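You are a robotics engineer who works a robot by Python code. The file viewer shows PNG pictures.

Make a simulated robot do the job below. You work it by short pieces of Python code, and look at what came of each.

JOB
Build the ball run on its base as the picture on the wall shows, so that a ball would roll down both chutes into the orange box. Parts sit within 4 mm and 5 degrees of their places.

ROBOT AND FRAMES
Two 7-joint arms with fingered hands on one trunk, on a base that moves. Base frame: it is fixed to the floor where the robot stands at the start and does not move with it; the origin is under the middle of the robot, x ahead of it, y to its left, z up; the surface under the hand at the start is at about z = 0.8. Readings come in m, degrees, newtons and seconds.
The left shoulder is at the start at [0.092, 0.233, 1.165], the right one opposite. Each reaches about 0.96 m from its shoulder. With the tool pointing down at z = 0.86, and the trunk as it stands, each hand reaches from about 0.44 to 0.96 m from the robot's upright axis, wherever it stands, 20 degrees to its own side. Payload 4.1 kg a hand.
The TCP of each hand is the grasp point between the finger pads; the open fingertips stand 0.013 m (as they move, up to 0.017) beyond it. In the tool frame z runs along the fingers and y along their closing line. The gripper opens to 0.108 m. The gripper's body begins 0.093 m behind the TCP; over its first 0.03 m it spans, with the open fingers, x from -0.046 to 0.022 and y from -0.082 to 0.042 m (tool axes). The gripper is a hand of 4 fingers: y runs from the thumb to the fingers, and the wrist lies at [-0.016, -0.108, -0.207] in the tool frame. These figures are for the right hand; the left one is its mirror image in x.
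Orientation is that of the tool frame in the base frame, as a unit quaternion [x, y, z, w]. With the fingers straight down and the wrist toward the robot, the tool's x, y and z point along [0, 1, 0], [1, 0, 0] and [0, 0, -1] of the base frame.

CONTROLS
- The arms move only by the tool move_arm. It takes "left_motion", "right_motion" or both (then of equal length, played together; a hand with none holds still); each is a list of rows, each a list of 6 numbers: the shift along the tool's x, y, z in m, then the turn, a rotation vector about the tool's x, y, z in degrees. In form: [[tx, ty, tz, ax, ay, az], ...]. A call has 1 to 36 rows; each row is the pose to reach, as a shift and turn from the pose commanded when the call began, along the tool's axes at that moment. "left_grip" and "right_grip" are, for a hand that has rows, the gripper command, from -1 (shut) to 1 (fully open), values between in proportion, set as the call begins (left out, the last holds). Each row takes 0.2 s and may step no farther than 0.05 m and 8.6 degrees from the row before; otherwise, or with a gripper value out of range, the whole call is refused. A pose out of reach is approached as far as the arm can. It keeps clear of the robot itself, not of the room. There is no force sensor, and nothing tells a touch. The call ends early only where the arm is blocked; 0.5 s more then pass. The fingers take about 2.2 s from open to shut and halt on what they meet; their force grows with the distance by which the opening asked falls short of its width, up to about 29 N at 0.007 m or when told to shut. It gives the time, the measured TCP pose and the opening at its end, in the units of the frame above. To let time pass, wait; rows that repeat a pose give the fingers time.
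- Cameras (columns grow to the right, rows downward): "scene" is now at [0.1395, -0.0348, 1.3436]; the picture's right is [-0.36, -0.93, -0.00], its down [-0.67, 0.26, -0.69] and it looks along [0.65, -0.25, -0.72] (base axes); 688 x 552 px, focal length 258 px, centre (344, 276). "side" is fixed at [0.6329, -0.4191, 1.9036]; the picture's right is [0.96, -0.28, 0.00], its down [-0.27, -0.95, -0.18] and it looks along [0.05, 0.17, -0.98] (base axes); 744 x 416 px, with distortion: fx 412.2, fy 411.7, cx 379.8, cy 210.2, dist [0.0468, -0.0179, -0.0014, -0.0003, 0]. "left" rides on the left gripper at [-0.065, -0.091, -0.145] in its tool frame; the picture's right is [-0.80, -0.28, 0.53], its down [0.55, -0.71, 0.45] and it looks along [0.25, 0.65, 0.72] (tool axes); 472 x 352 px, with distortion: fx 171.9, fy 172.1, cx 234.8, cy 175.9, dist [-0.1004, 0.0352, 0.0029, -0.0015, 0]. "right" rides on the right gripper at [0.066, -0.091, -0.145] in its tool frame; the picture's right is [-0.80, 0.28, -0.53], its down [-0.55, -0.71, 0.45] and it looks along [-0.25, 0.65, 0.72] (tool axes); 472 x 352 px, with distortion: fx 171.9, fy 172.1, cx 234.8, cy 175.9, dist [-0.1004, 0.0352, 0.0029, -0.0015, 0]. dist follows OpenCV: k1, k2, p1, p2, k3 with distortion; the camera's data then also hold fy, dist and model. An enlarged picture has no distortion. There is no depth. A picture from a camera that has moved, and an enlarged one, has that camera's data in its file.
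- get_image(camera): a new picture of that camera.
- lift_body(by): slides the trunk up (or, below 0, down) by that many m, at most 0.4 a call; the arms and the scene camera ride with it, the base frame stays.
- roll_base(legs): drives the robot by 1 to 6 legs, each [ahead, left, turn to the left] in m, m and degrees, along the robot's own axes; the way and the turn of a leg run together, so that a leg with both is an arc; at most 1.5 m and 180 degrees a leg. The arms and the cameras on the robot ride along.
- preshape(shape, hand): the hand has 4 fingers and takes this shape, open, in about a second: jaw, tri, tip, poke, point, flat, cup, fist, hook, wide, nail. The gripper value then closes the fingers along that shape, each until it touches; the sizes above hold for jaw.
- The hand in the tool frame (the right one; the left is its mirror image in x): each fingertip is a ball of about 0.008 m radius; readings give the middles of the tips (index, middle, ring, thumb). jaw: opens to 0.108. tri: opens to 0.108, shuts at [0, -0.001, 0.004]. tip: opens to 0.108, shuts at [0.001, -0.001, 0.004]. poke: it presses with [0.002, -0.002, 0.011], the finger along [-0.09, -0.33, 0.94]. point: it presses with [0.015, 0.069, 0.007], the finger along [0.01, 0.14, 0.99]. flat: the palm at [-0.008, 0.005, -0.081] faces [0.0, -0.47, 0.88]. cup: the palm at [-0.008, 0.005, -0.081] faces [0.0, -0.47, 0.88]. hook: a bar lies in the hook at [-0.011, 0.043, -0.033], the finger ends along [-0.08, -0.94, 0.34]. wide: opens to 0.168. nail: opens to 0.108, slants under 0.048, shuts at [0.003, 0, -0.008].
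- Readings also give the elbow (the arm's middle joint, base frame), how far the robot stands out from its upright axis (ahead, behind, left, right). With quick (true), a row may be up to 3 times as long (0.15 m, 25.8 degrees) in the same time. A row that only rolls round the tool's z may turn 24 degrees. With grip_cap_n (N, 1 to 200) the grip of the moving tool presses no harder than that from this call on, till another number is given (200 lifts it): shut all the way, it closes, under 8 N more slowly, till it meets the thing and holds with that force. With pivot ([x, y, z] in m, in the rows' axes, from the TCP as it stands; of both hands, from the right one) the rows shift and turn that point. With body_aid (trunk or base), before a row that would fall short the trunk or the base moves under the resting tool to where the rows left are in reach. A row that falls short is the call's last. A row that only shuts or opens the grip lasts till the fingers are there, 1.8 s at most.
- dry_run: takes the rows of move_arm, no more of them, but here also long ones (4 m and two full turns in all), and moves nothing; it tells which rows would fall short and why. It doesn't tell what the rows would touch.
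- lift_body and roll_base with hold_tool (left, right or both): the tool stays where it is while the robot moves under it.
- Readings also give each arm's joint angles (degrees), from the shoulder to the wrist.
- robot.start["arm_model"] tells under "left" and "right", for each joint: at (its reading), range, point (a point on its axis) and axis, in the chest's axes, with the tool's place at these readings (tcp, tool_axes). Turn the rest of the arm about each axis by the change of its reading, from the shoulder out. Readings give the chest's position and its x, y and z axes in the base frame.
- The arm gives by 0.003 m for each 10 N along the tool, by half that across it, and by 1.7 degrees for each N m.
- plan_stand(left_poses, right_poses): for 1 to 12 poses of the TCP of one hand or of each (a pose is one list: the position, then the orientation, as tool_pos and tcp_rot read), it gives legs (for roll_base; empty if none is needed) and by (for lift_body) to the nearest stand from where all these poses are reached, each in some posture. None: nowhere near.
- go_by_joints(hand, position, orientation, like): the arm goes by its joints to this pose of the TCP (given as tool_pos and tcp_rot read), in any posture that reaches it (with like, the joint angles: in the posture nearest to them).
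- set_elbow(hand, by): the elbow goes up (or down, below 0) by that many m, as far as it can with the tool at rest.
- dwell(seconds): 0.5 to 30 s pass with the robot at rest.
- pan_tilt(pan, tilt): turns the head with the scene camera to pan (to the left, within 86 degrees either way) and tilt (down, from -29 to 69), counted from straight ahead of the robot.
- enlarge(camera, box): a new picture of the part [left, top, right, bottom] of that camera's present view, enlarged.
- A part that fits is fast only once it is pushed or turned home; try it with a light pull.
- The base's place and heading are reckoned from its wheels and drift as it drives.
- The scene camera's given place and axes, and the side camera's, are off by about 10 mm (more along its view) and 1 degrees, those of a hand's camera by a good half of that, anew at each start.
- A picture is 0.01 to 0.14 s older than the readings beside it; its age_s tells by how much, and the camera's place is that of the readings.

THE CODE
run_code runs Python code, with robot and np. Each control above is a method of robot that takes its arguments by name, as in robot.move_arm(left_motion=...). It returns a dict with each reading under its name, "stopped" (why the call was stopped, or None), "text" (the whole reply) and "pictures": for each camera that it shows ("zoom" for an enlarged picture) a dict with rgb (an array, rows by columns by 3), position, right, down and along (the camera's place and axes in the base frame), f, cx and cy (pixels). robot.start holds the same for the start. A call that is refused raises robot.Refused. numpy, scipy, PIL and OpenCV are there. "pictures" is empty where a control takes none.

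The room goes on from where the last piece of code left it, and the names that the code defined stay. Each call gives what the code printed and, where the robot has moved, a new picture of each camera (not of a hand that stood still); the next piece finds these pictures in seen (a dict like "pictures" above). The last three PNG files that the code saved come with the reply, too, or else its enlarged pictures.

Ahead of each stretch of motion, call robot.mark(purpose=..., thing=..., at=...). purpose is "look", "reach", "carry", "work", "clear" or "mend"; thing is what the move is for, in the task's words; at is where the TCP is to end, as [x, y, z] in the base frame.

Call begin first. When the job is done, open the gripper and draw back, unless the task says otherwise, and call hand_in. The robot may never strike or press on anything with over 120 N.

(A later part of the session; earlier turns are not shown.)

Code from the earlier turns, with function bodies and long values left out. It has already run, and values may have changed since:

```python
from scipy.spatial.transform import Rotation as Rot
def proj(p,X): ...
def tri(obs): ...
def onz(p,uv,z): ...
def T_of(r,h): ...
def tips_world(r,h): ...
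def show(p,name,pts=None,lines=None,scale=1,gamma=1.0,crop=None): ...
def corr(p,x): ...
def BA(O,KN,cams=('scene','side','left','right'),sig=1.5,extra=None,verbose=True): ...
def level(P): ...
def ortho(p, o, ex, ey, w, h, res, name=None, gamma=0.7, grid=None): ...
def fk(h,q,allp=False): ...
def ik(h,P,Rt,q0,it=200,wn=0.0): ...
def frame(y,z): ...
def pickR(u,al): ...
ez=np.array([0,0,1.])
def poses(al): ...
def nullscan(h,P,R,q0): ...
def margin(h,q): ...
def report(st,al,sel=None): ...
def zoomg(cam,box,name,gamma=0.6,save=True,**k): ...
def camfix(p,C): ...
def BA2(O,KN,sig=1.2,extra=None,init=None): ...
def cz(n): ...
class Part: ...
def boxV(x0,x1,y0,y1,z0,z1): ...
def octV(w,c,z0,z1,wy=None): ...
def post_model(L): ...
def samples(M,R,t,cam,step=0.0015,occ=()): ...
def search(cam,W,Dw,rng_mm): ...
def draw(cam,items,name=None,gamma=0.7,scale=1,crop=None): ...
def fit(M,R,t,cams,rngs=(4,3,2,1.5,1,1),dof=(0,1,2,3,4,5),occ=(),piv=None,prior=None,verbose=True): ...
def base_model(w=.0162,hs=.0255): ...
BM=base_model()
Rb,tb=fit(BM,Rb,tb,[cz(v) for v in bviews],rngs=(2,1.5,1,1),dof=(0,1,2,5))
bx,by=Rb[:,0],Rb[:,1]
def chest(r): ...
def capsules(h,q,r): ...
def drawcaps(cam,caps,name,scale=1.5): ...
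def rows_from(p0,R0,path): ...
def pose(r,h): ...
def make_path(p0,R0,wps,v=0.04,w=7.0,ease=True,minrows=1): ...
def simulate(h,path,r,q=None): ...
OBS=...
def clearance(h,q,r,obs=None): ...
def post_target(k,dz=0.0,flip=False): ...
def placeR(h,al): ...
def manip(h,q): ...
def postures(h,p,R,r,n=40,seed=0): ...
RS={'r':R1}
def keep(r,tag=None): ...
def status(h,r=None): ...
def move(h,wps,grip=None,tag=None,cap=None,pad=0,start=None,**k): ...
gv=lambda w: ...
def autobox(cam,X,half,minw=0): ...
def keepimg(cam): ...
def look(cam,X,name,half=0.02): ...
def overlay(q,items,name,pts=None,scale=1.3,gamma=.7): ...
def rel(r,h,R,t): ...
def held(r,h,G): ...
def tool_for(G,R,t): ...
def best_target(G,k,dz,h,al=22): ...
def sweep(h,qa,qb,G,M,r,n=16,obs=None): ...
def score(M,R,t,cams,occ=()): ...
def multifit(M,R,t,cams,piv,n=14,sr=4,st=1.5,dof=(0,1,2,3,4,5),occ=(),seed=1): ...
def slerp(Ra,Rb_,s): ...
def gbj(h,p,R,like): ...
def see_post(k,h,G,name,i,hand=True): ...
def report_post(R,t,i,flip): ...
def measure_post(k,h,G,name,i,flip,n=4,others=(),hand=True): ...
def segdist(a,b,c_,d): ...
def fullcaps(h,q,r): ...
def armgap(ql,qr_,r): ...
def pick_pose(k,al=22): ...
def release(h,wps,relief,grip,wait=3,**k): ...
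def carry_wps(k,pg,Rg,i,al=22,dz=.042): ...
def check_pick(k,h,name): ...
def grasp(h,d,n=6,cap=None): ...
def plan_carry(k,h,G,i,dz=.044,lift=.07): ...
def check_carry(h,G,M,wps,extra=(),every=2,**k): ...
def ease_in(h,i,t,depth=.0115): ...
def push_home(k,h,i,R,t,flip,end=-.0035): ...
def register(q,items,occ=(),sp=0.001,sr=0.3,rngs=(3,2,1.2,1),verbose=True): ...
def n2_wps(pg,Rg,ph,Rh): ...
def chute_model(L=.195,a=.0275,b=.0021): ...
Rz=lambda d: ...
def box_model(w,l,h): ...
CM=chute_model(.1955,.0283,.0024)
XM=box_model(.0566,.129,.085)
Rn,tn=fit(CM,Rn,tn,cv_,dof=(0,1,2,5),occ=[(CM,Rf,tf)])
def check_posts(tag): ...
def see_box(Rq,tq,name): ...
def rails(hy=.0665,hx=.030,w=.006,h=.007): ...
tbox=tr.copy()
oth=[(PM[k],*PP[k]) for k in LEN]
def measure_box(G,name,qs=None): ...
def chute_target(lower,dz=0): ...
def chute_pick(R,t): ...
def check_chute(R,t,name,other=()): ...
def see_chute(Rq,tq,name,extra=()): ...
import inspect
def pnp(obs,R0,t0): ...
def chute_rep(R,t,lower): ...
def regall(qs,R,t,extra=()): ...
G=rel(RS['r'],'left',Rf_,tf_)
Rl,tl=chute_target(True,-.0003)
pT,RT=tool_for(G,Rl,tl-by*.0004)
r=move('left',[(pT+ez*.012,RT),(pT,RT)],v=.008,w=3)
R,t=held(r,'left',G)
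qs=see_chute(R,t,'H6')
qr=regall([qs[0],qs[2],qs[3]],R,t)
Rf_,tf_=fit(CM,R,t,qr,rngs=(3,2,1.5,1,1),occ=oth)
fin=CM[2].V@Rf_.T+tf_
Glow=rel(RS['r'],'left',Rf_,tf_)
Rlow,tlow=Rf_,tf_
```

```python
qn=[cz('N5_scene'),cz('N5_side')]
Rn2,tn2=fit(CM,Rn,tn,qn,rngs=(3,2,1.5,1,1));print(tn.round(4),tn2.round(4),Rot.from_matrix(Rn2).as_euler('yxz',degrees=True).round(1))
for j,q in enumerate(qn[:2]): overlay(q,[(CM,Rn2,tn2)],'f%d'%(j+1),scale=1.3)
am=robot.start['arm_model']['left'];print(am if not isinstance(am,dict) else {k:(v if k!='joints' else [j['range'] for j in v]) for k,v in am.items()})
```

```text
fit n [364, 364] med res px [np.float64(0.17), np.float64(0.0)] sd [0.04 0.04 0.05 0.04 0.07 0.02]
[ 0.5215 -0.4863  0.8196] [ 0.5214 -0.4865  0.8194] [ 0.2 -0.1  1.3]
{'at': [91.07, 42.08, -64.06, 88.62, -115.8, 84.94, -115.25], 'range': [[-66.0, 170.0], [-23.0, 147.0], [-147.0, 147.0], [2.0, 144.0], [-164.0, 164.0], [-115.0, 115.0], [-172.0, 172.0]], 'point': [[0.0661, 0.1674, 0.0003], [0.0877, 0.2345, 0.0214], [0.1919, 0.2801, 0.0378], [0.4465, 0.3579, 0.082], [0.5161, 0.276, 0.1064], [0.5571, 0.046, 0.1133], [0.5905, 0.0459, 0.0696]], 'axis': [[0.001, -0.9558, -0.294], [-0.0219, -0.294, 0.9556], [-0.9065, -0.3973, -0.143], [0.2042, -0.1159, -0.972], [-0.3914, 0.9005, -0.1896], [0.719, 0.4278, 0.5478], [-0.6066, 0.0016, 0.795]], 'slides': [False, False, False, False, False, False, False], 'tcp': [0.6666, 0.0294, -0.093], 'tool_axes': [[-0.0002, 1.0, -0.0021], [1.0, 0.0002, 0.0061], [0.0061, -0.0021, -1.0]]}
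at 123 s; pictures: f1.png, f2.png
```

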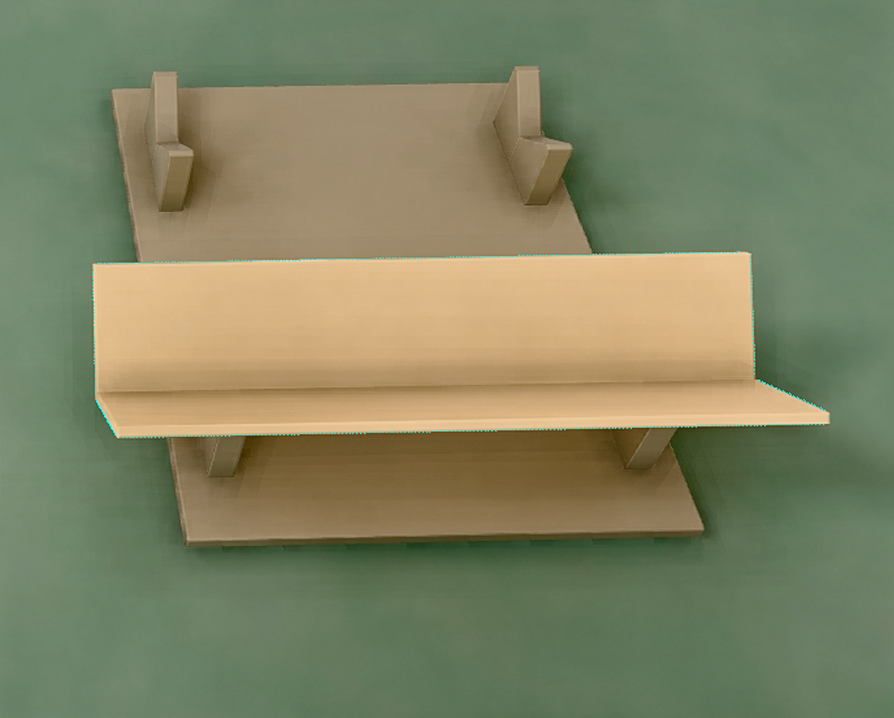

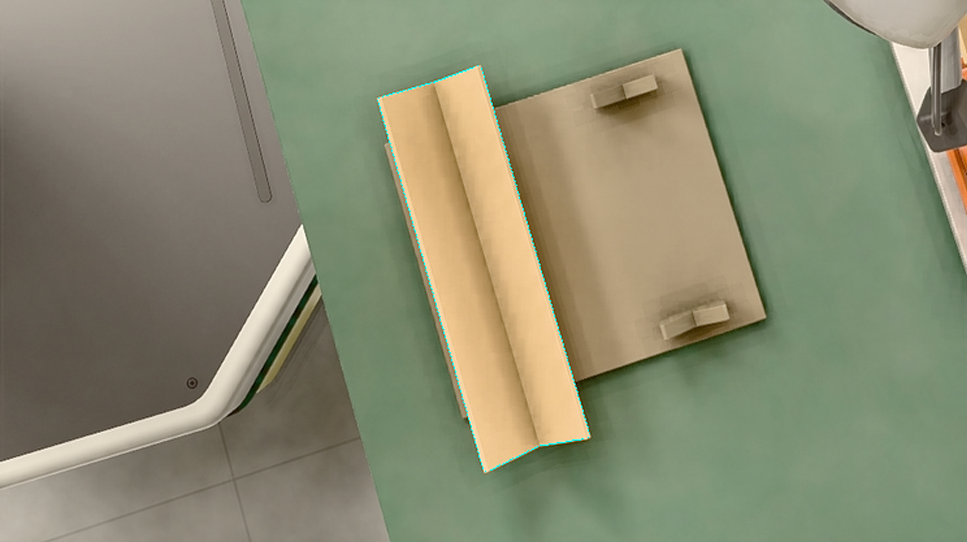

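```python
Rn,tn=Rn2,tn2
Rlev=Rot.from_euler('z',1.3,degrees=True).as_matrix()
Gn=(Rot.from_euler('xyz',[-178,10,90.5],degrees=True).as_matrix(),None)
Gn=(Gn[0],-Gn[0]@np.array([-.0048,-.006,.0222]))
pG,RG=tool_for(Gn,Rlev,tn);print(pG.round(4),RG.round(3))
for w_ in (.088,.060,.0415):
    tips=np.array([[-.009,w_/2+.007,.004],[.01,w_/2+.008,.004],[.028,w_/2+.008,0],[.004,-w_/2-.008,.002]])
    print(w_,((tips@RG.T+pG-tn)@Rlev*1000).round(1).tolist())
p0,R0=pose(RS['r'],'left')
wps=[(p0+[.003,-.004,.03],R0),(p0+[-.005,-.008,.058],R0),(np.array([.72,-.40,1.01]),slerp(R0,RG,.3)),(np.array([.58,-.47,.95]),slerp(R0,RG,.85)),(pG-RG[:,2]*.045,RG)]
path=make_path(p0,R0,wps,v=.04,w=6)+[(pG-RG[:,2]*.02,RG),(pG,RG)]
r=RS['r']
for (p,R_),(q,e) in zip(path,simulate('left',path,r)):
    print(p.round(3),q.round(0),'e%.3f'%e,*clearance('left',q,r),*armgap(q,np.array(r['right_joint angles']),r))
print(robot.dry_run(left_motion=rows_from(p0,R0,path))['text'])
```

```text
[ 0.5167 -0.4926  0.8416] [[-0.031  0.984 -0.173]
 [ 0.999  0.025 -0.038]
 [-0.033 -0.174 -0.984]]
0.088 [[44.8, -15.0, 9.7], [45.6, 4.0, 8.9], [46.2, 22.1, 12.2], [-56.4, -2.2, 29.1]]
0.06 [[31.0, -15.0, 12.1], [31.8, 4.0, 11.3], [32.4, 22.1, 14.7], [-42.6, -2.2, 26.7]]
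0.0415 [[21.9, -15.1, 13.7], [22.7, 3.9, 12.9], [23.3, 22.1, 16.3], [-33.5, -2.1, 25.1]]
[ 0.806 -0.367  0.965] [ 102.   22.  -70.   57. -108.   94. -126.] e0.000 0.115 ('hand', 'postN1') 0.228 ('cam', 'palm')
[ 0.804 -0.37   0.991] [ 104.   22.  -70.   55. -107.   95. -127.] e0.000 0.14 ('hand', 'postN1') 0.228 ('cam', 'palm')
[ 0.791 -0.375  1.006] [ 105.   23.  -69.   57. -106.   97. -126.] e0.000 0.155 ('hand', 'postN1') 0.217 ('cam', 'cam')
[ 0.759 -0.386  1.009] [ 105.   24.  -68.   65. -105.   98. -120.] e0.000 0.162 ('elbow', 'postA') 0.191 ('cam', 'cam')
[ 0.721 -0.4    1.01 ] [ 105.   25.  -67.   72. -104.  100. -113.] e0.000 0.164 ('elbow', 'postA') 0.16 ('cam', 'cam')
[ 0.687 -0.415  1.006] [ 105.   25.  -66.   78. -103.  100. -106.] e0.000 0.163 ('elbow', 'postA') 0.133 ('cam', 'cam')
[ 0.654 -0.433  0.994] [ 104.   24.  -65.   83. -103.  101. -100.] e0.000 0.159 ('elbow', 'postA') 0.107 ('cam', 'cam')
[ 0.622 -0.45   0.977] [ 103.   22.  -65.   88. -103.  100.  -93.] e0.000 0.153 ('elbow', 'postA') 0.088 ('cam', 'cam')
[ 0.594 -0.464  0.959] [ 103.   20.  -65.   92. -104.  100.  -87.] e0.000 0.148 ('elbow', 'postA') 0.079 ('cam', 'cam')
[ 0.57  -0.474  0.942] [ 102.   18.  -66.   95. -105.  100.  -82.] e0.000 0.142 ('elbow', 'postA') 0.081 ('cam', 'cam')
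[ 0.551 -0.482  0.922] [ 101.   16.  -67.   97. -106.   99.  -78.] e0.000 0.137 ('elbow', 'postA') 0.09 ('cam', 'cam')
[ 0.536 -0.487  0.902] [ 100.   14.  -68.   99. -107.   99.  -75.] e0.000 0.132 ('elbow', 'postA') 0.103 ('cam', 'cam')
[ 0.524 -0.491  0.886] [  99.   13.  -69.  101. -109.   98.  -72.] e0.000 0.129 ('elbow', 'postA') 0.104 ('drum', 'cam')
[ 0.52  -0.492  0.861] [  97.   12.  -71.  101. -111.   97.  -71.] e0.000 0.11 ('hand', 'chutes') 0.104 ('drum', 'cam')
[ 0.517 -0.493  0.842] [  96.   11.  -73.  102. -112.   97.  -69.] e0.000 0.09 ('hand', 'chutes') 0.107 ('drum', 'cam')
every row is in reach
left fingertips at the last pose, as now bent (base frame): [[0.541, -0.501, 0.833], [0.541, -0.482, 0.834], [0.544, -0.465, 0.836], [0.486, -0.491, 0.844]]
at 123 s; pictures: scene, side
```

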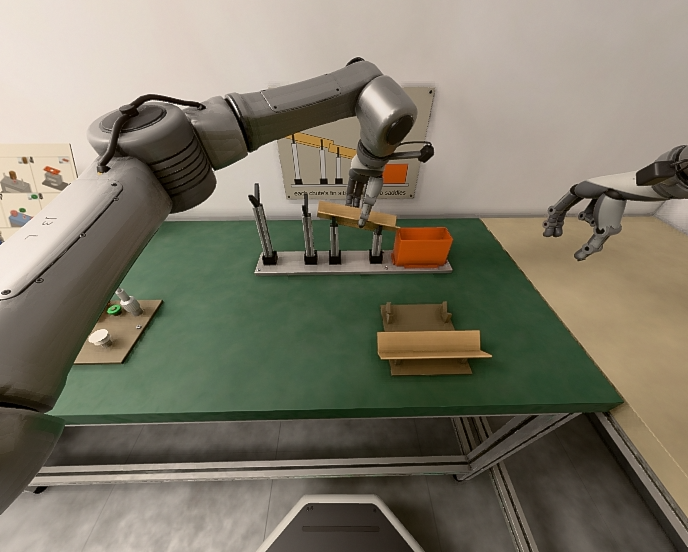

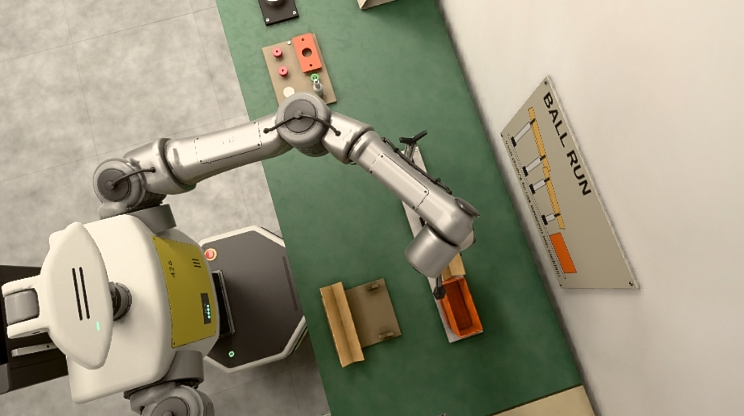

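```python
p0,R0=pose(RS['r'],'left')
robot.mark(purpose='clear',thing='lower chute',at=(p0+[.003,-.004,.03]).round(4).tolist())
r=keep(robot.move_arm(left_motion=[[0,0,0,0,0,0]],left_grip=gv(.088)));status('left')
tc=(tips_world(r,'left')-tlow)@Rlow*1000;print(tc.round(1).tolist())
if np.abs(tc[:,0]).min()>41:
    robot.mark(purpose='reach',thing='second chute on the rack',at=pG.round(4).tolist())
    r=move('left',wps,v=.04,w=6)
    pts=[tn+Rn@[0,s*.1,z] for s in(1,-1) for z in(0,.04)]
    qn=[look('scene',pts,'N6_scene',.025),look('side',pts,'N6_side',.04),look('left',[tn+Rn@[0,-.1,.02],tn+Rn@[0,.1,.02]],'N6_l',.035)]
    ptl=[tlow+Rlow@[0,s*.1,z] for s in(1,-1) for z in(0,.04)]
    ql=[look('scene',ptl,'L7_scene',.025),look('side',ptl,'L7_side',.04),look('right',ptl,'L7_r',.03)]
    tp=tips_world(r,'left')
    overlay(qn[0],[(CM,Rn,tn)],'f1',tp);overlay(qn[2],[(CM,Rn,tn)],'f2',tp,scale=2);overlay(ql[0],[(CM,Rlow,tlow)],'f3')
```

```text
left pos [0.8029, -0.3644, 0.9455] rot [0.673, 0.727, -0.01, -0.134] gap 0.089 q [100.0, 23.7, -70.9, 60.8, -108.7, 93.5, -123.5] chest [0.1204, -0.3193, 1.0494] t 124.3
   tips [[-0.0096, 0.051, 0.0043], [0.0101, 0.0512, 0.0044], [0.0283, 0.0524, 0.0], [0.0057, -0.0526, 0.0031]]
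[[45.5, -14.2, 6.9], [45.0, 5.5, 6.0], [46.4, 23.9, 9.3], [-56.0, -1.8, 29.5]]
rows 13 err mm [-0.6  3.4  0. ] deg [ 0.45 -0.08  0.05]
left pos [0.5239, -0.4875, 0.8859] rot [0.694, 0.715, -0.071, -0.051] gap 0.0893 q [101.7, 13.9, -71.3, 101.7, -106.1, 96.2, -70.6] chest [0.1212, -0.32, 1.0489] t 127.3
   tips [[-0.0093, 0.0519, 0.005], [0.0095, 0.0523, 0.0039], [0.0283, 0.0524, 0.0], [0.0057, -0.0526, 0.0031]]
at 127 s; pictures: scene, left, side, f1.png, f2.png, f3.png
```

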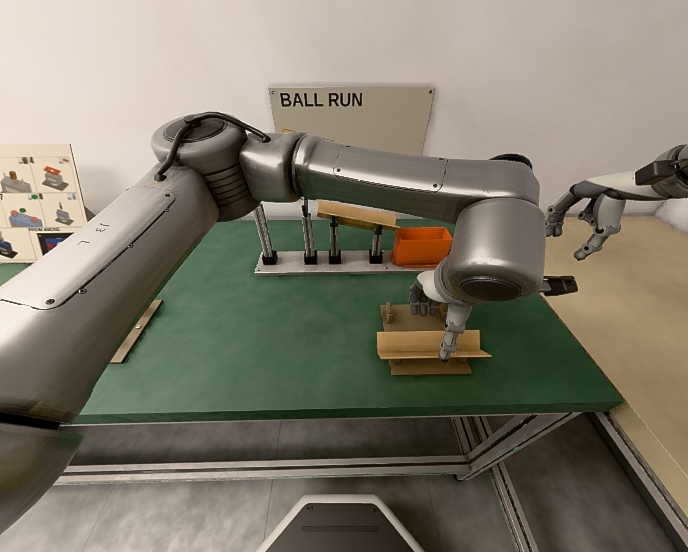

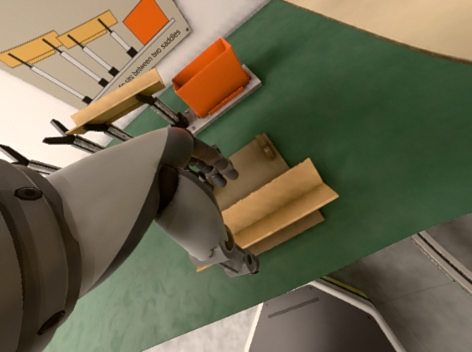

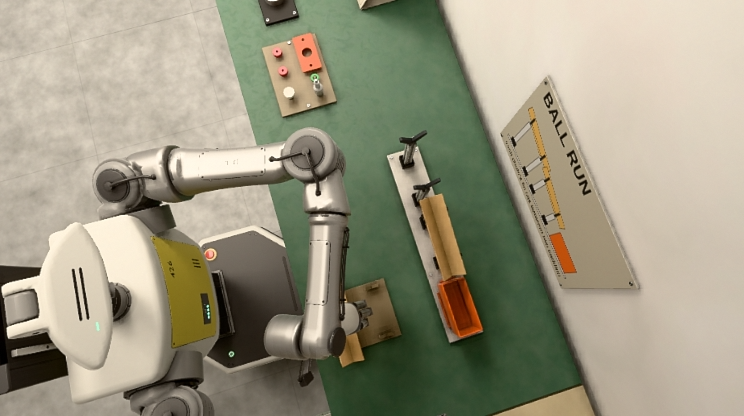

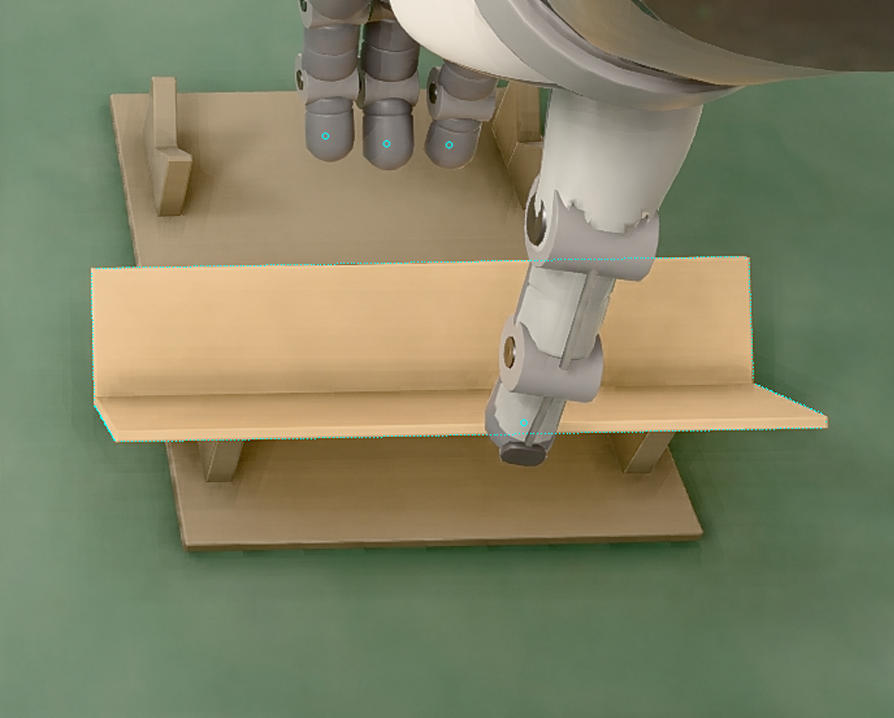

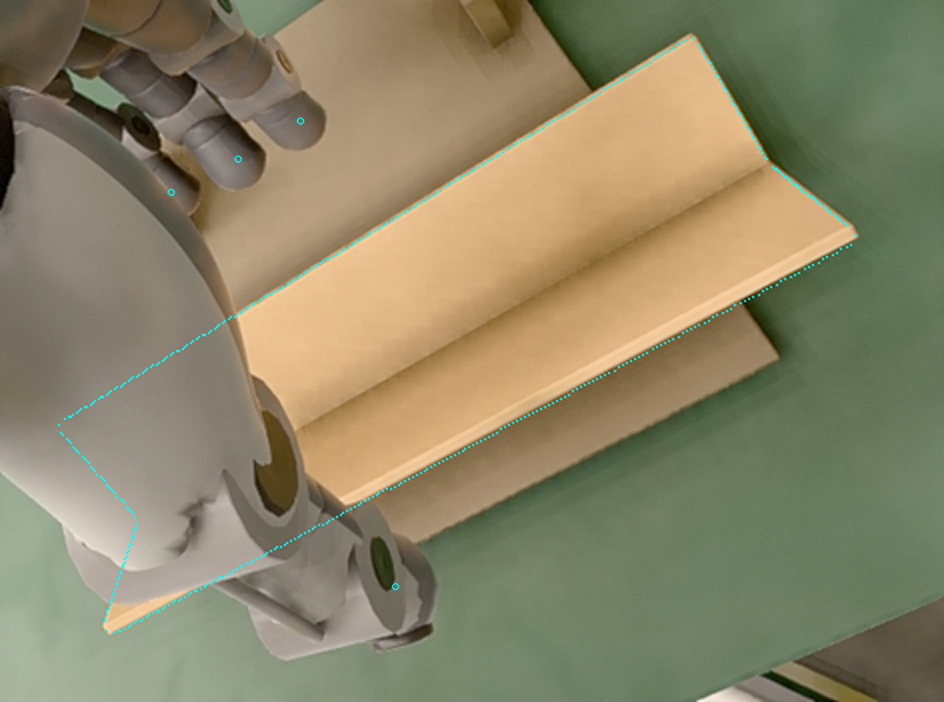

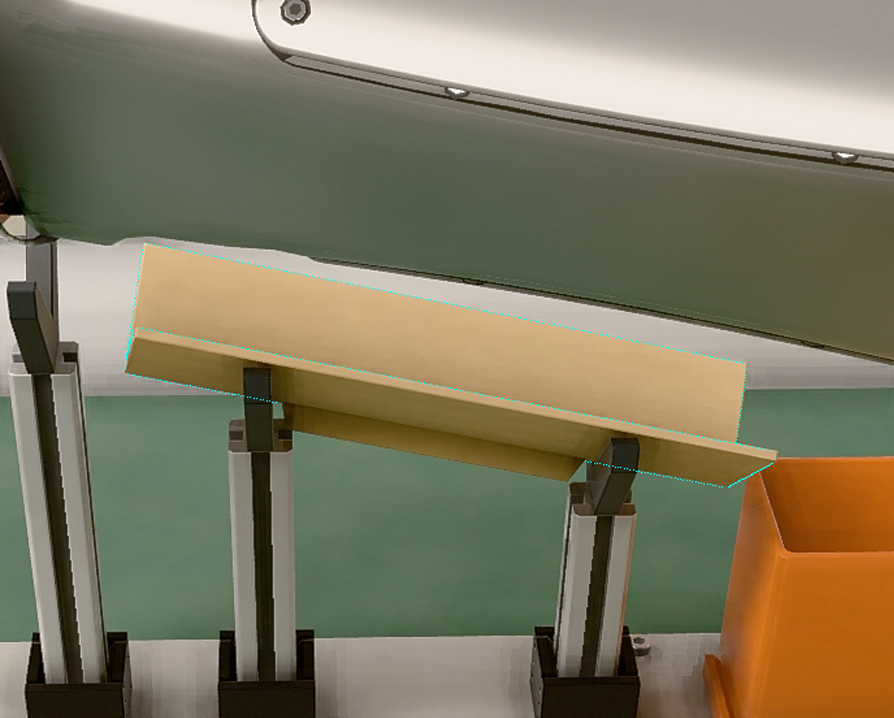

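```python
robot.mark(purpose='reach',thing='second chute on the rack',at=pG.round(4).tolist())
r=move('left',[(pG-RG[:,2]*.02,RG),(pG,RG)],v=.014,w=3)
p,R_=pose(r,'left');print('tips',((tips_world(r,'left')-tn)@Rn*1000).round(1).tolist())
if np.linalg.norm(p-pG)<.004:
    r=grasp('left',pG-p,n=6,cap=10)
    print('tips',((tips_world(r,'left')-tn)@Rn*1000).round(1).tolist())
pts=[tn+Rn@[0,s*.1,z] for s in(1,-1) for z in(0,.04)]
qn=[look('scene',pts,'N7_scene',.025),look('side',pts,'N7_side',.04),look('left',[tn+Rn@[0,-.1,.02],tn+Rn@[0,.1,.02]],'N7_l',.035)]
tp=tips_world(r,'left')
for j,q in enumerate(qn): overlay(q,[(CM,Rn,tn)],'f%d'%(j+1),tp,scale=1.3 if j<2 else 2)
```

```text
rows 5 err mm [-1.3 -0.8  0.4] deg [-0.21  0.08  0.02]
left pos [0.5154, -0.4934, 0.842] rot [0.694, 0.714, -0.076, -0.048] gap 0.0893 q [98.5, 11.1, -74.3, 102.3, -110.2, 94.7, -67.7] chest [0.1197, -0.3205, 1.0474] t 128.7
   tips [[-0.0093, 0.0519, 0.005], [0.0095, 0.0523, 0.0039], [0.0283, 0.0524, 0.0], [0.0057, -0.0526, 0.0031]]
tips [[44.1, -16.1, 9.1], [44.6, 2.7, 9.4], [45.2, 21.6, 12.6], [-58.6, -1.4, 28.4]]
left pos [0.5168, -0.4937, 0.8404] rot [0.694, 0.714, -0.076, -0.048] gap 0.0503 q [98.5, 11.2, -74.4, 102.2, -110.3, 94.6, -67.8] chest [0.1197, -0.3205, 1.0474] t 130.3
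   tips [[-0.009, 0.0315, 0.0039], [0.0098, 0.03, 0.0035], [0.0266, 0.0304, -0.0003], [0.0029, -0.0335, 0.0031]]
tips [[25.6, -16.2, 12.0], [24.1, 2.6, 12.0], [25.0, 19.5, 15.1], [-38.4, -4.4, 23.6]]
at 131 s; pictures: scene, left, side, f1.png, f2.png, f3.png
```

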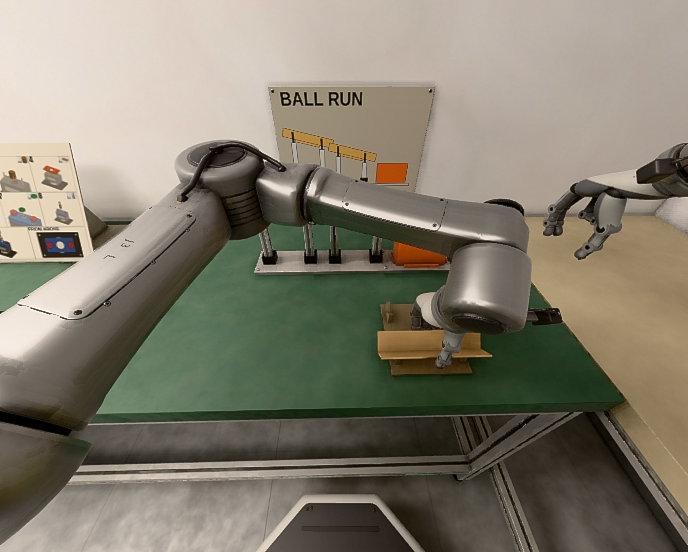

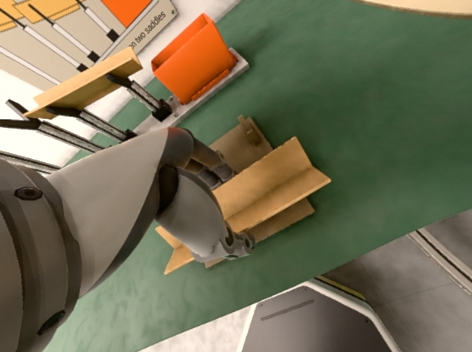

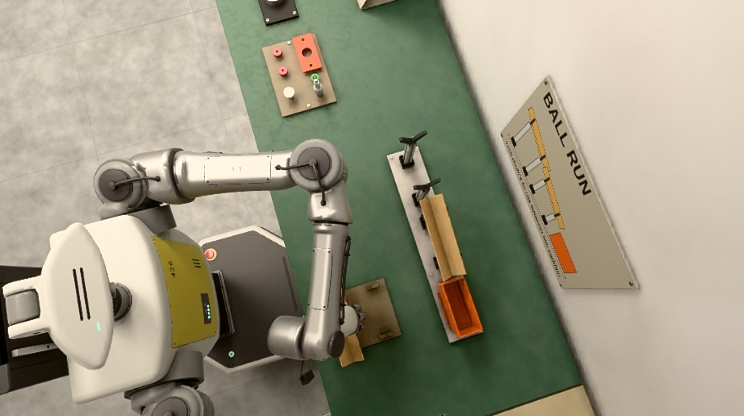

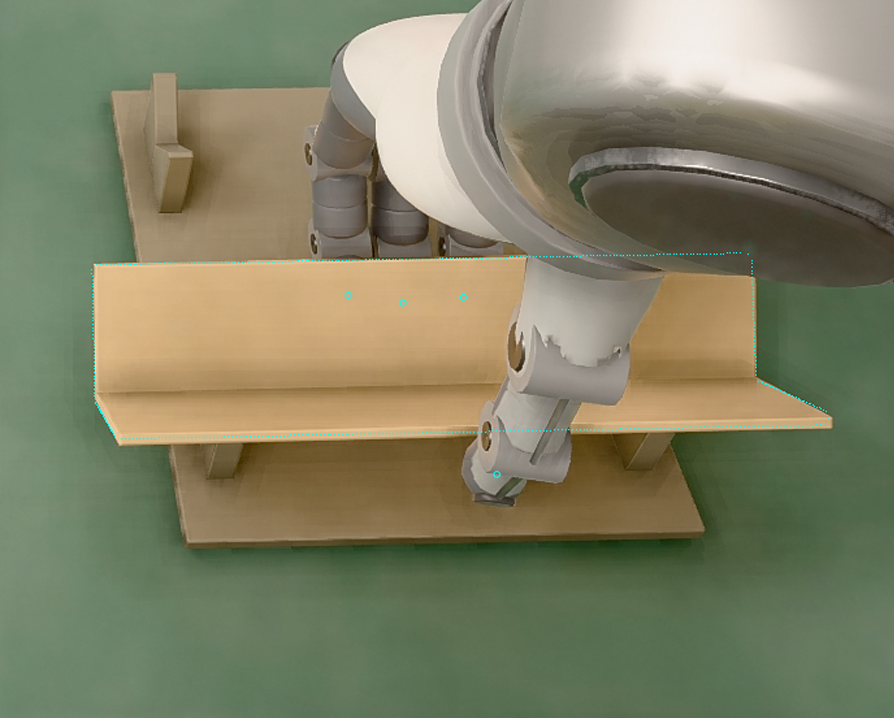

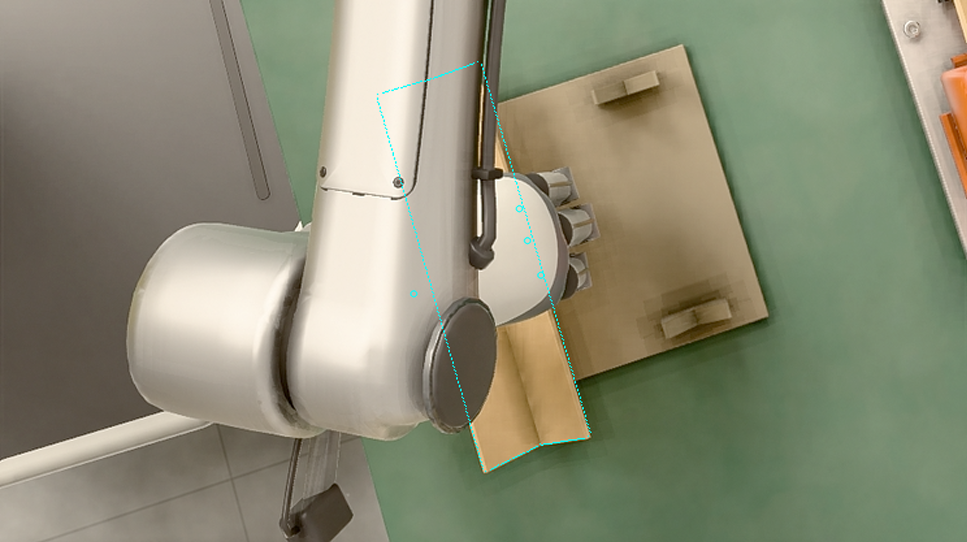

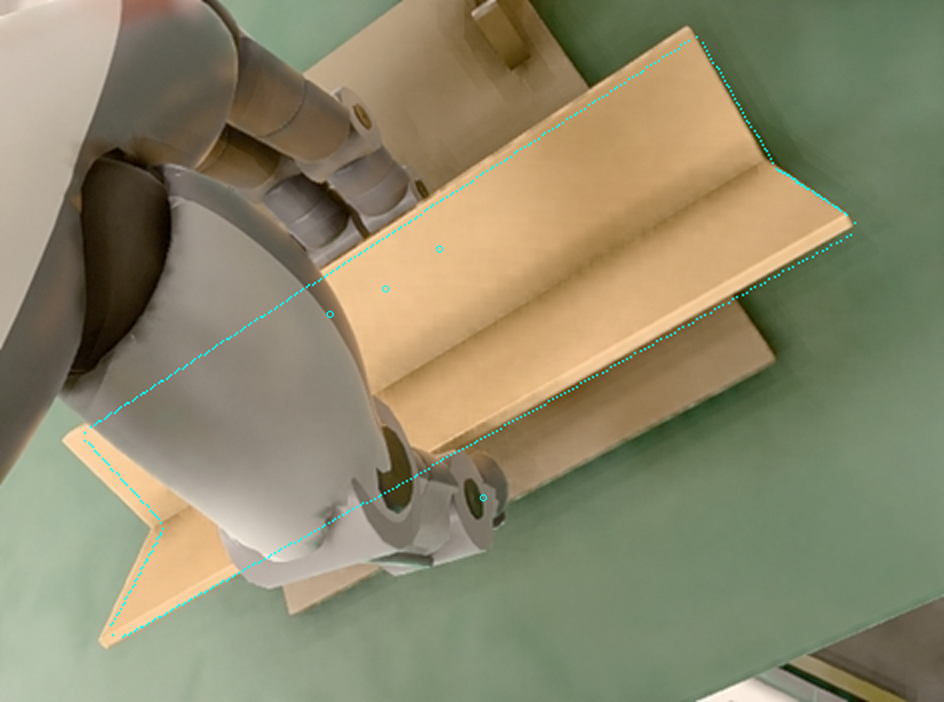

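```python
r2=robot.get_image(camera='left');print(r2['text'][:900])
OBS['chutes']=(0.49,0.65,-0.56,-0.41,0.8,0.83)
OBS['lowchute']=(0.776,0.838,-0.458,-0.259,0.89,0.978)
Ru,tu=chute_target(False);pT,RT=tool_for(Glow,Ru,tu);print(pT.round(4),tu.round(4))
p0,R0=pose(RS['r'],'left')
wps=[(p0+[.003,0,.035],R0),(np.array([.56,-.45,.95]),slerp(R0,RT,.25)),(np.array([.66,-.28,1.04]),slerp(R0,RT,.75)),(pT+[-.065,-.012,.06],RT),(pT+[-.012,-.002,.055],RT),(pT+ez*.025,RT)]
extra=[(pT+ez*.012,RT),(pT,RT),(pT-ez*.003,RT)]
check_carry('left',Glow,CM,wps,extra=extra,every=1,v=.03,w=5)
path=make_path(p0,R0,wps,v=.03,w=5)+extra
print(robot.dry_run(left_motion=rows_from(p0,R0,path))['text'])
```

```text
taken
[ 0.7991 -0.1903  0.9989] [ 0.8026 -0.1797  0.9791]
0 [ 0.517 -0.494  0.855] [  99.   12.  -73.  101. -109.   95.  -69.] e0.000 part: chutes 0.0 arm: 0.124 ('hand', 'chutes') other arm 0.104 ('drum', 'cam')
1 [ 0.519 -0.494  0.871] [ 100.   13.  -72.  101. -108.   96.  -70.] e0.000 part: chutes 0.012 arm: 0.133 ('elbow', 'postA') other arm 0.102 ('drum', 'cam')
2 [ 0.523 -0.492  0.888] [ 101.   13.  -71.  100. -106.   96.  -72.] e0.000 part: chutes 0.028 arm: 0.138 ('elbow', 'postA') other arm 0.102 ('drum', 'cam')
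3 [ 0.53  -0.485  0.906] [ 103.   15.  -70.  100. -104.   97.  -74.] e0.000 part: chutes 0.045 arm: 0.142 ('elbow', 'postA') other arm 0.104 ('cam', 'cam')
4 [ 0.541 -0.473  0.924] [ 103.   17.  -69.   99. -103.   98.  -76.] e0.000 part: chutes 0.063 arm: 0.147 ('elbow', 'postA') other arm 0.099 ('cam', 'cam')
5 [ 0.554 -0.458  0.942] [ 104.   20.  -68.   99. -101.   99.  -79.] e0.000 part: chutes 0.08 arm: 0.152 ('elbow', 'postA') other arm 0.099 ('cam', 'cam')
6 [ 0.565 -0.443  0.957] [ 104.   22.  -67.   98. -100.  100.  -82.] e0.000 part: chutes 0.095 arm: 0.157 ('elbow', 'postA') other arm 0.104 ('cam', 'cam')
7 [ 0.577 -0.425  0.971] [104.  25. -66.  98. -99. 101. -85.] e0.000 part: chutes 0.109 arm: 0.163 ('elbow', 'postA') other arm 0.115 ('cam', 'cam')
8 [ 0.589 -0.404  0.985] [105.  28. -66.  98. -98. 101. -88.] e0.000 part: chutes 0.122 arm: 0.171 ('elbow', 'postA') other arm 0.132 ('cam', 'cam')
9 [ 0.601 -0.38   0.999] [105.  32. -65.  98. -97. 102. -92.] e0.000 part: chutes 0.135 arm: 0.181 ('elbow', 'postA') other arm 0.153 ('cam', 'cam')
10 [ 0.615 -0.355  1.011] [104.  35. -65.  98. -96. 103. -96.] e0.000 part: postC 0.129 arm: 0.193 ('elbow', 'postA') other arm 0.177 ('cam', 'cam')
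11 [ 0.628 -0.329  1.022] [ 104.   39.  -65.   98.  -96.  103. -100.] e0.000 part: postC 0.12 arm: 0.205 ('elbow', 'postA') other arm 0.202 ('cam', 'cam')
12 [ 0.643 -0.305  1.032] [ 104.   42.  -65.   97.  -96.  103. -104.] e0.000 part: lowchute 0.11 arm: 0.202 ('hand', 'postC') other arm 0.227 ('cam', 'cam')
13 [ 0.659 -0.282  1.039] [ 103.   44.  -65.   95.  -96.  104. -108.] e0.000 part: postA 0.099 arm: 0.194 ('hand', 'postC') other arm 0.251 ('cam', 'cam')
14 [ 0.675 -0.259  1.046] [ 103.   46.  -65.   93.  -96.  103. -112.] e0.000 part: postA 0.083 arm: 0.188 ('hand', 'postC') other arm 0.275 ('cam', 'cam')
15 [ 0.693 -0.236  1.052] [ 103.   49.  -65.   91.  -97.  103. -117.] e0.000 part: postA 0.074 arm: 0.184 ('hand', 'postC') other arm 0.3 ('cam', 'cam')
16 [ 0.711 -0.217  1.057] [ 103.   50.  -65.   88.  -98.  103. -121.] e0.000 part: postC 0.057 arm: 0.175 ('hand', 'postA') other arm 0.322 ('cam', 'cam')
17 [ 0.729 -0.204  1.059] [ 102.   50.  -66.   85.  -99.  102. -125.] e0.000 part: postA 0.04 arm: 0.167 ('hand', 'postA') other arm 0.338 ('cam', 'cam')
18 [ 0.751 -0.198  1.058] [ 102.   49.  -67.   81. -100.  101. -129.] e0.000 part: postA 0.025 arm: 0.159 ('hand', 'postA') other arm 0.346 ('upper', 'upper')
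19 [ 0.774 -0.194  1.056] [ 102.   48.  -67.   76. -101.  100. -132.] e0.000 part: postA 0.021 arm: 0.153 ('hand', 'postA') other arm 0.346 ('upper', 'upper')
20 [ 0.788 -0.192  1.053] [ 102.   47.  -68.   73. -102.   99. -134.] e0.000 part: postA 0.018 arm: 0.148 ('hand', 'postA') other arm 0.346 ('upper', 'upper')
21 [ 0.795 -0.191  1.041] [ 101.   47.  -68.   72. -103.   97. -134.] e0.000 part: postA 0.006 arm: 0.136 ('hand', 'postA') other arm 0.346 ('upper', 'upper')
22 [ 0.799 -0.19   1.024] [  99.   46.  -68.   73. -103.   96. -134.] e0.000 part: postA 0.0 arm: 0.12 ('hand', 'postA') other arm 0.346 ('upper', 'upper')
23 [ 0.799 -0.19   1.011] [  98.   46.  -69.   74. -104.   95. -133.] e0.000 part: postA 0.0 arm: 0.108 ('hand', 'postA') other arm 0.346 ('upper', 'upper')
24 [ 0.799 -0.19   0.999] [  97.   47.  -69.   75. -104.   95. -132.] e0.000 part: postA 0.0 arm: 0.098 ('hand', 'postA') other arm 0.346 ('upper', 'upper')
25 [ 0.799 -0.19   0.996] [  97.   47.  -69.   75. -104.   94. -132.] e0.000 part: postA 0.0 arm: 0.095 ('hand', 'postA') other arm 0.346 ('upper', 'upper')
every row is in reach
left fingertips at the last pose, as now bent (base frame): [[0.829, -0.197, 0.983], [0.826, -0.179, 0.988], [0.828, -0.163, 0.994], [0.77, -0.191, 0.999]]
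at 131 s; pictures: scene, side
```

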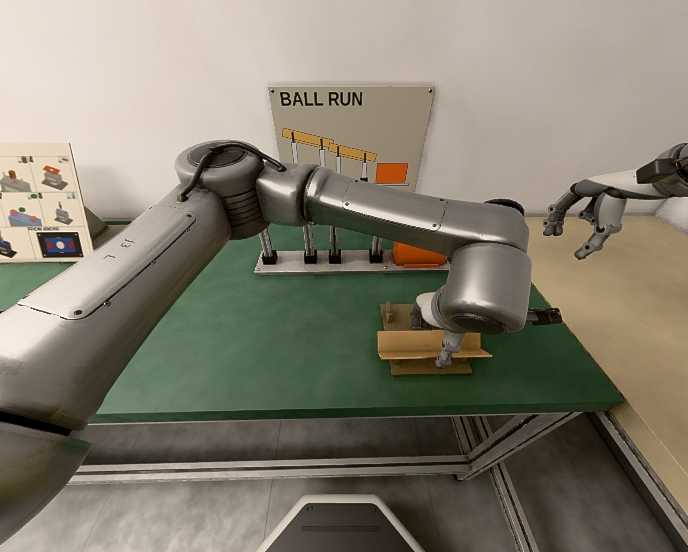

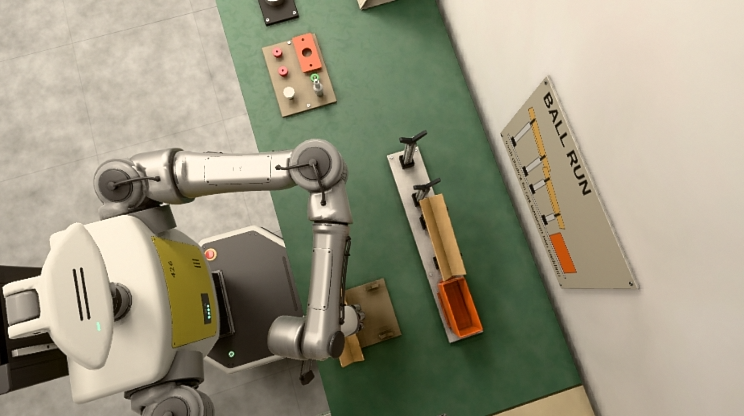

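```python
robot.mark(purpose='carry',thing='second chute to the two high saddles',at=pT.round(4).tolist())
p0,R0=pose(RS['r'],'left')
r=move('left',[(p0+[.001,0,.018],R0),(p0+[.006,.003,.048],R0)],v=.012,w=3)
R,t=held(r,'left',Glow)
pts=[t+R@[0,s*.1,z] for s in(1,-1) for z in(0,.04)]
qn=[look('scene',pts,'N8_scene',.025),look('side',pts,'N8_side',.04),look('left',[t+R@[0,-.1,.02],t+R@[0,.1,.02]],'N8_l',.035)]
tp=tips_world(r,'left')
for j,q in enumerate(qn): overlay(q,[(CM,R,t)],'f%d'%(j+1),tp,scale=1.3 if j<2 else 2)
```

```text
rows 6 err mm [0.7 0.1 0.5] deg [-0. -0.  0.]
left pos [0.5235, -0.4906, 0.8889] rot [0.694, 0.714, -0.076, -0.048] gap 0.0368 q [101.8, 13.9, -70.6, 101.5, -106.0, 96.3, -70.7] chest [0.1197, -0.3204, 1.0473] t 132.2
   tips [[-0.0094, 0.0249, 0.0042], [0.01, 0.0234, 0.0036], [0.0271, 0.0262, 0.0002], [0.002, -0.0296, 0.0031]]
at 132 s; pictures: scene, left, side, f1.png, f2.png, f3.png
```

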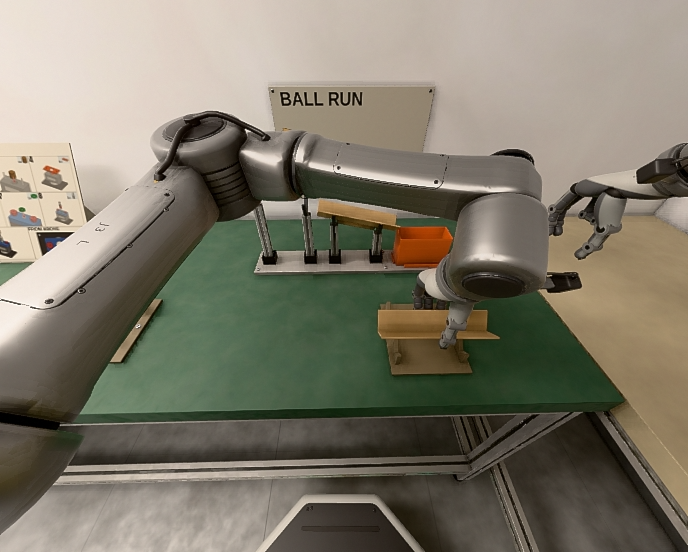

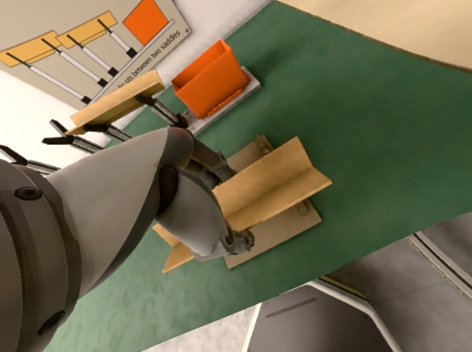

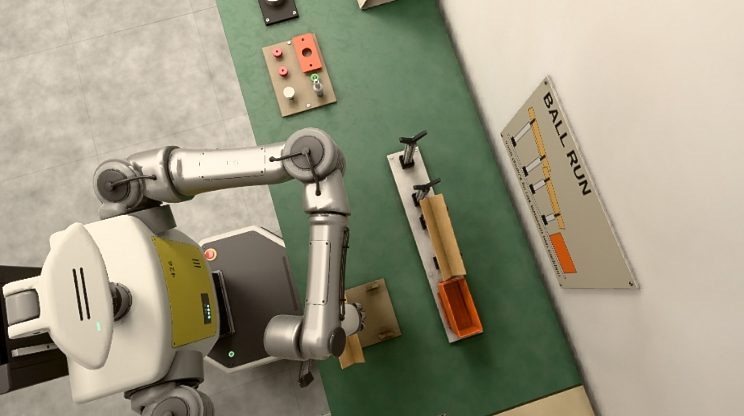

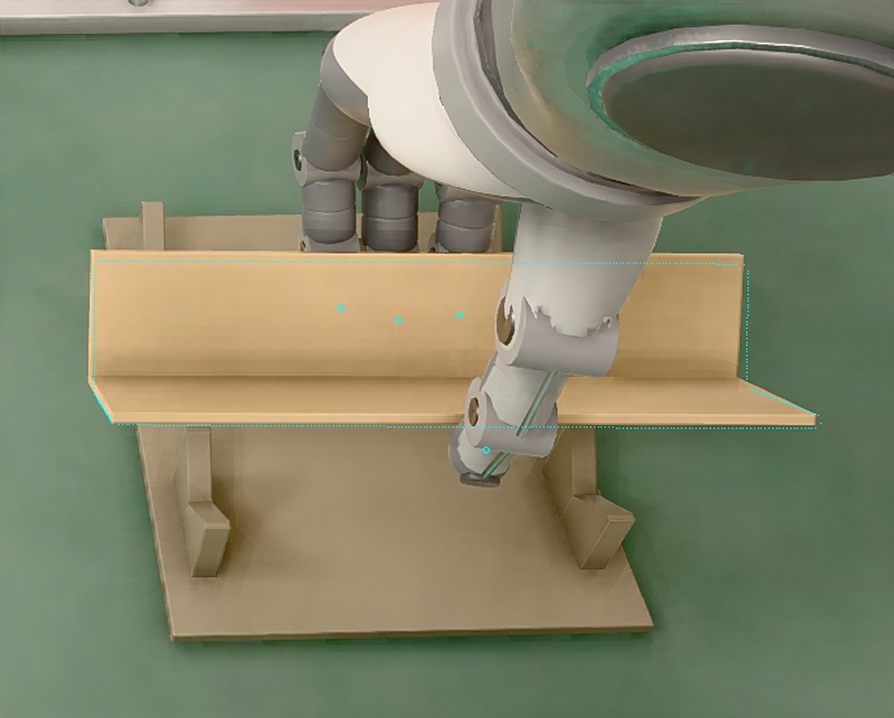

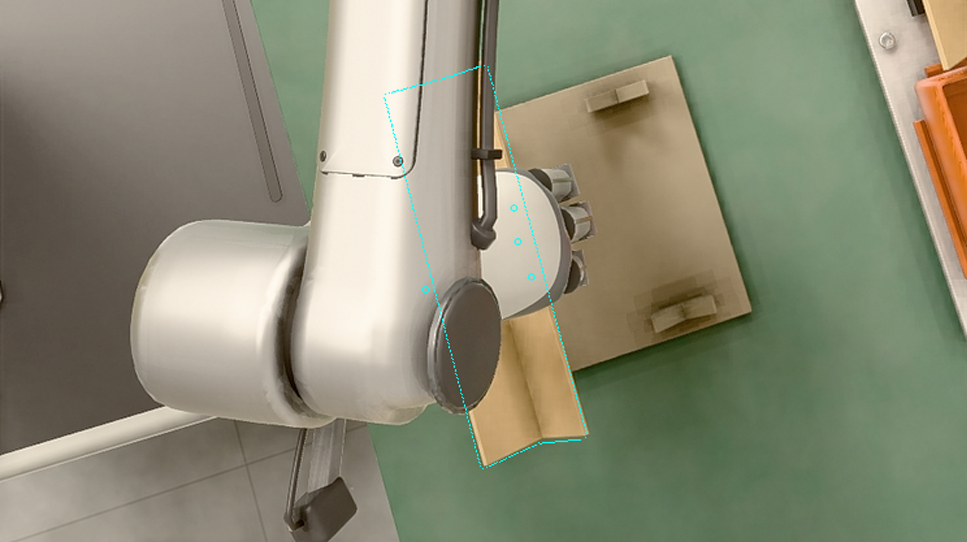

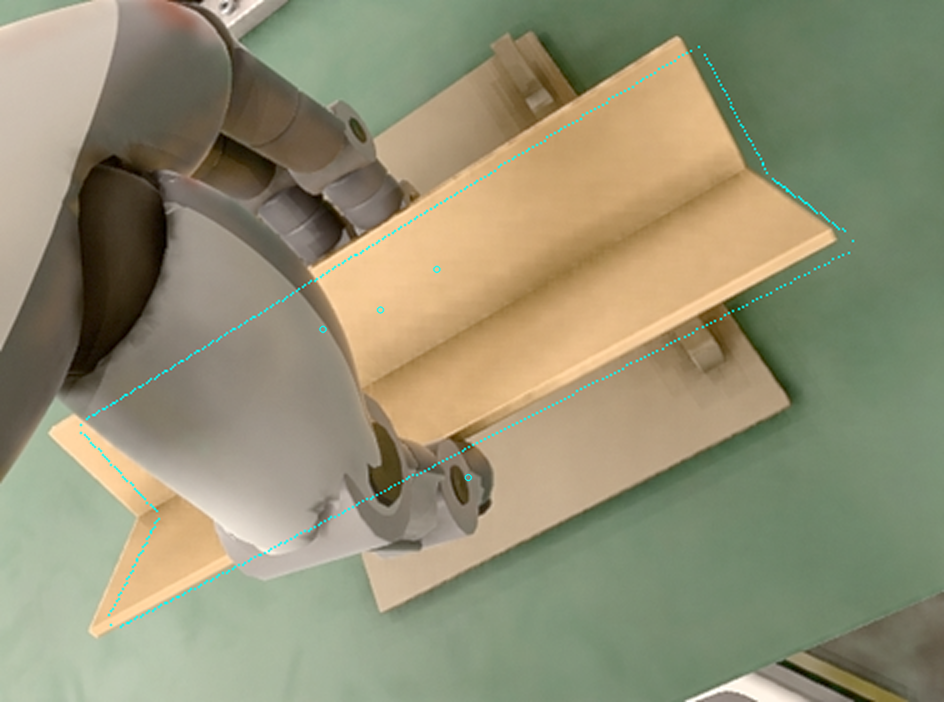

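```python
obs_=[(qn[0],1.3,{'fL':(91,253),'fR':(741,257),'aL':(93,377),'aR':(738,378),'niL':(114,414),'noL':(113,422),'niR':(815,416),'noR':(815,425)}),
(qn[2],2,{'fR':(683,41),'aR':(745,169),'niR':(834,231),'noR':(835,239),'fL':(53,432),'aL':(138,513),'niL':(91,626),'noL':(95,636)})]
for o in obs_: pnp([o],R,t)
R3,t3=pnp(obs_,R,t)
R4,t4=fit(CM,R3,t3,[qn[0],qn[2]],rngs=(1.5,1,1));print(t4.round(4),Rot.from_matrix(R4).as_euler('yxz',degrees=True).round(1))
for j,q in enumerate(qn): overlay(q,[(CM,R4,t4)],'f%d'%(j+1),tp,scale=1.3 if j<2 else 2)
G=rel(RS['r'],'left',R4,t4);print('G',Rot.from_matrix(G[0]).as_euler('xyz',degrees=True).round(1),'TCP in chute',(-G[0].T@G[1]*1000).round(1));print(((tp-t4)@R4*1000).round(1).tolist())
pT,RT=tool_for(G,Ru,tu);p0,R0=pose(RS['r'],'left')
wps=[(np.array([.56,-.45,.945]),slerp(R0,RT,.2)),(np.array([.66,-.28,1.04]),slerp(R0,RT,.72)),(pT+[-.065,-.012,.06],RT),(pT+[-.012,-.002,.055],RT),(pT+ez*.025,RT)]
extra=[(pT+ez*.012,RT),(pT,RT),(pT-ez*.003,RT)]
check_carry('left',G,CM,wps,extra=extra,every=2,v=.032,w=5)
path=make_path(p0,R0,wps,v=.032,w=5)+extra
print(robot.dry_run(left_motion=rows_from(p0,R0,path))['text'])
```

```text
t [ 0.5285 -0.4825  0.8712] centre [ 0.5267 -0.4831  0.8911] roll,pitch,yaw [-5.2  1.8  1.2] rms 1.04
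t [ 0.531  -0.4818  0.8707] centre [ 0.5291 -0.4824  0.8906] roll,pitch,yaw [-5.5  1.7  0.9] rms 1.02
t [ 0.5299 -0.4826  0.8704] centre [ 0.528  -0.4832  0.8903] roll,pitch,yaw [-5.4  1.6  1. ] rms 2.03
fit n [303, 277] med res px [np.float64(0.61), np.float64(0.73)] sd [0.09 0.05 0.12 0.07 0.11 0.04]
[ 0.5309 -0.482   0.8694] [-5.8  2.5  1.6]
G [-175.3   15.8   90.7] TCP in chute [-5.6 -7.5 20.5]
[[17.3, -17.5, 10.4], [15.8, 1.9, 9.9], [19.3, 19.2, 11.0], [-34.9, -5.4, 25.5]]
0 [ 0.53  -0.484  0.901] [ 102.   15.  -70.  101. -105.   96.  -73.] e0.000 part: chutes 0.041 arm: 0.139 ('elbow', 'postA') other arm 0.109 ('cam', 'cam')
2 [ 0.548 -0.465  0.929] [ 103.   19.  -68.  100. -102.   97.  -78.] e0.000 part: chutes 0.068 arm: 0.146 ('elbow', 'postA') other arm 0.102 ('cam', 'cam')
4 [ 0.57  -0.436  0.957] [ 103.   24.  -67.   99. -100.   99.  -83.] e0.000 part: chutes 0.095 arm: 0.155 ('elbow', 'postA') other arm 0.112 ('cam', 'cam')
6 [ 0.593 -0.396  0.986] [103.  30. -65.  99. -97. 100. -90.] e0.000 part: chutes 0.124 arm: 0.17 ('elbow', 'postA') other arm 0.143 ('cam', 'cam')
8 [ 0.619 -0.347  1.013] [103.  37. -64.  98. -95. 101. -98.] e0.000 part: lowchute 0.125 arm: 0.195 ('elbow', 'postA') other arm 0.191 ('cam', 'cam')
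10 [ 0.649 -0.296  1.035] [ 102.   43.  -64.   95.  -94.  102. -107.] e0.000 part: lowchute 0.105 arm: 0.195 ('hand', 'postC') other arm 0.243 ('cam', 'cam')
12 [ 0.683 -0.248  1.049] [ 102.   48.  -64.   90.  -94.  103. -117.] e0.000 part: postA 0.078 arm: 0.183 ('hand', 'postC') other arm 0.296 ('cam', 'cam')
14 [ 0.722 -0.209  1.057] [ 101.   50.  -65.   83.  -96.  102. -126.] e0.000 part: postA 0.045 arm: 0.165 ('hand', 'postA') other arm 0.342 ('cam', 'cam')
16 [ 0.769 -0.196  1.055] [ 101.   48.  -66.   74.  -98.  100. -134.] e0.000 part: postA 0.022 arm: 0.151 ('hand', 'postA') other arm 0.346 ('upper', 'upper')
18 [ 0.793 -0.192  1.04 ] [ 100.   46.  -67.   69. -100.   98. -137.] e0.000 part: postA 0.006 arm: 0.135 ('hand', 'postA') other arm 0.346 ('upper', 'upper')
20 [ 0.797 -0.192  1.009] [  97.   46.  -67.   71. -101.   96. -136.] e0.000 part: postA 0.0 arm: 0.106 ('hand', 'postA') other arm 0.346 ('upper', 'upper')
21 [ 0.797 -0.192  0.997] [  96.   46.  -68.   72. -101.   95. -135.] e0.000 part: postA 0.0 arm: 0.095 ('hand', 'postA') other arm 0.346 ('upper', 'upper')
22 [ 0.797 -0.192  0.994] [  96.   46.  -68.   72. -101.   95. -135.] e0.000 part: postA 0.0 arm: 0.093 ('hand', 'postA') other arm 0.346 ('upper', 'upper')
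every row is in reach
left fingertips at the last pose, as now bent (base frame): [[0.823, -0.2, 0.981], [0.82, -0.182, 0.985], [0.824, -0.165, 0.99], [0.771, -0.193, 0.998]]
at 132 s; pictures: scene, side, f1.png, f2.png, f3.png
```

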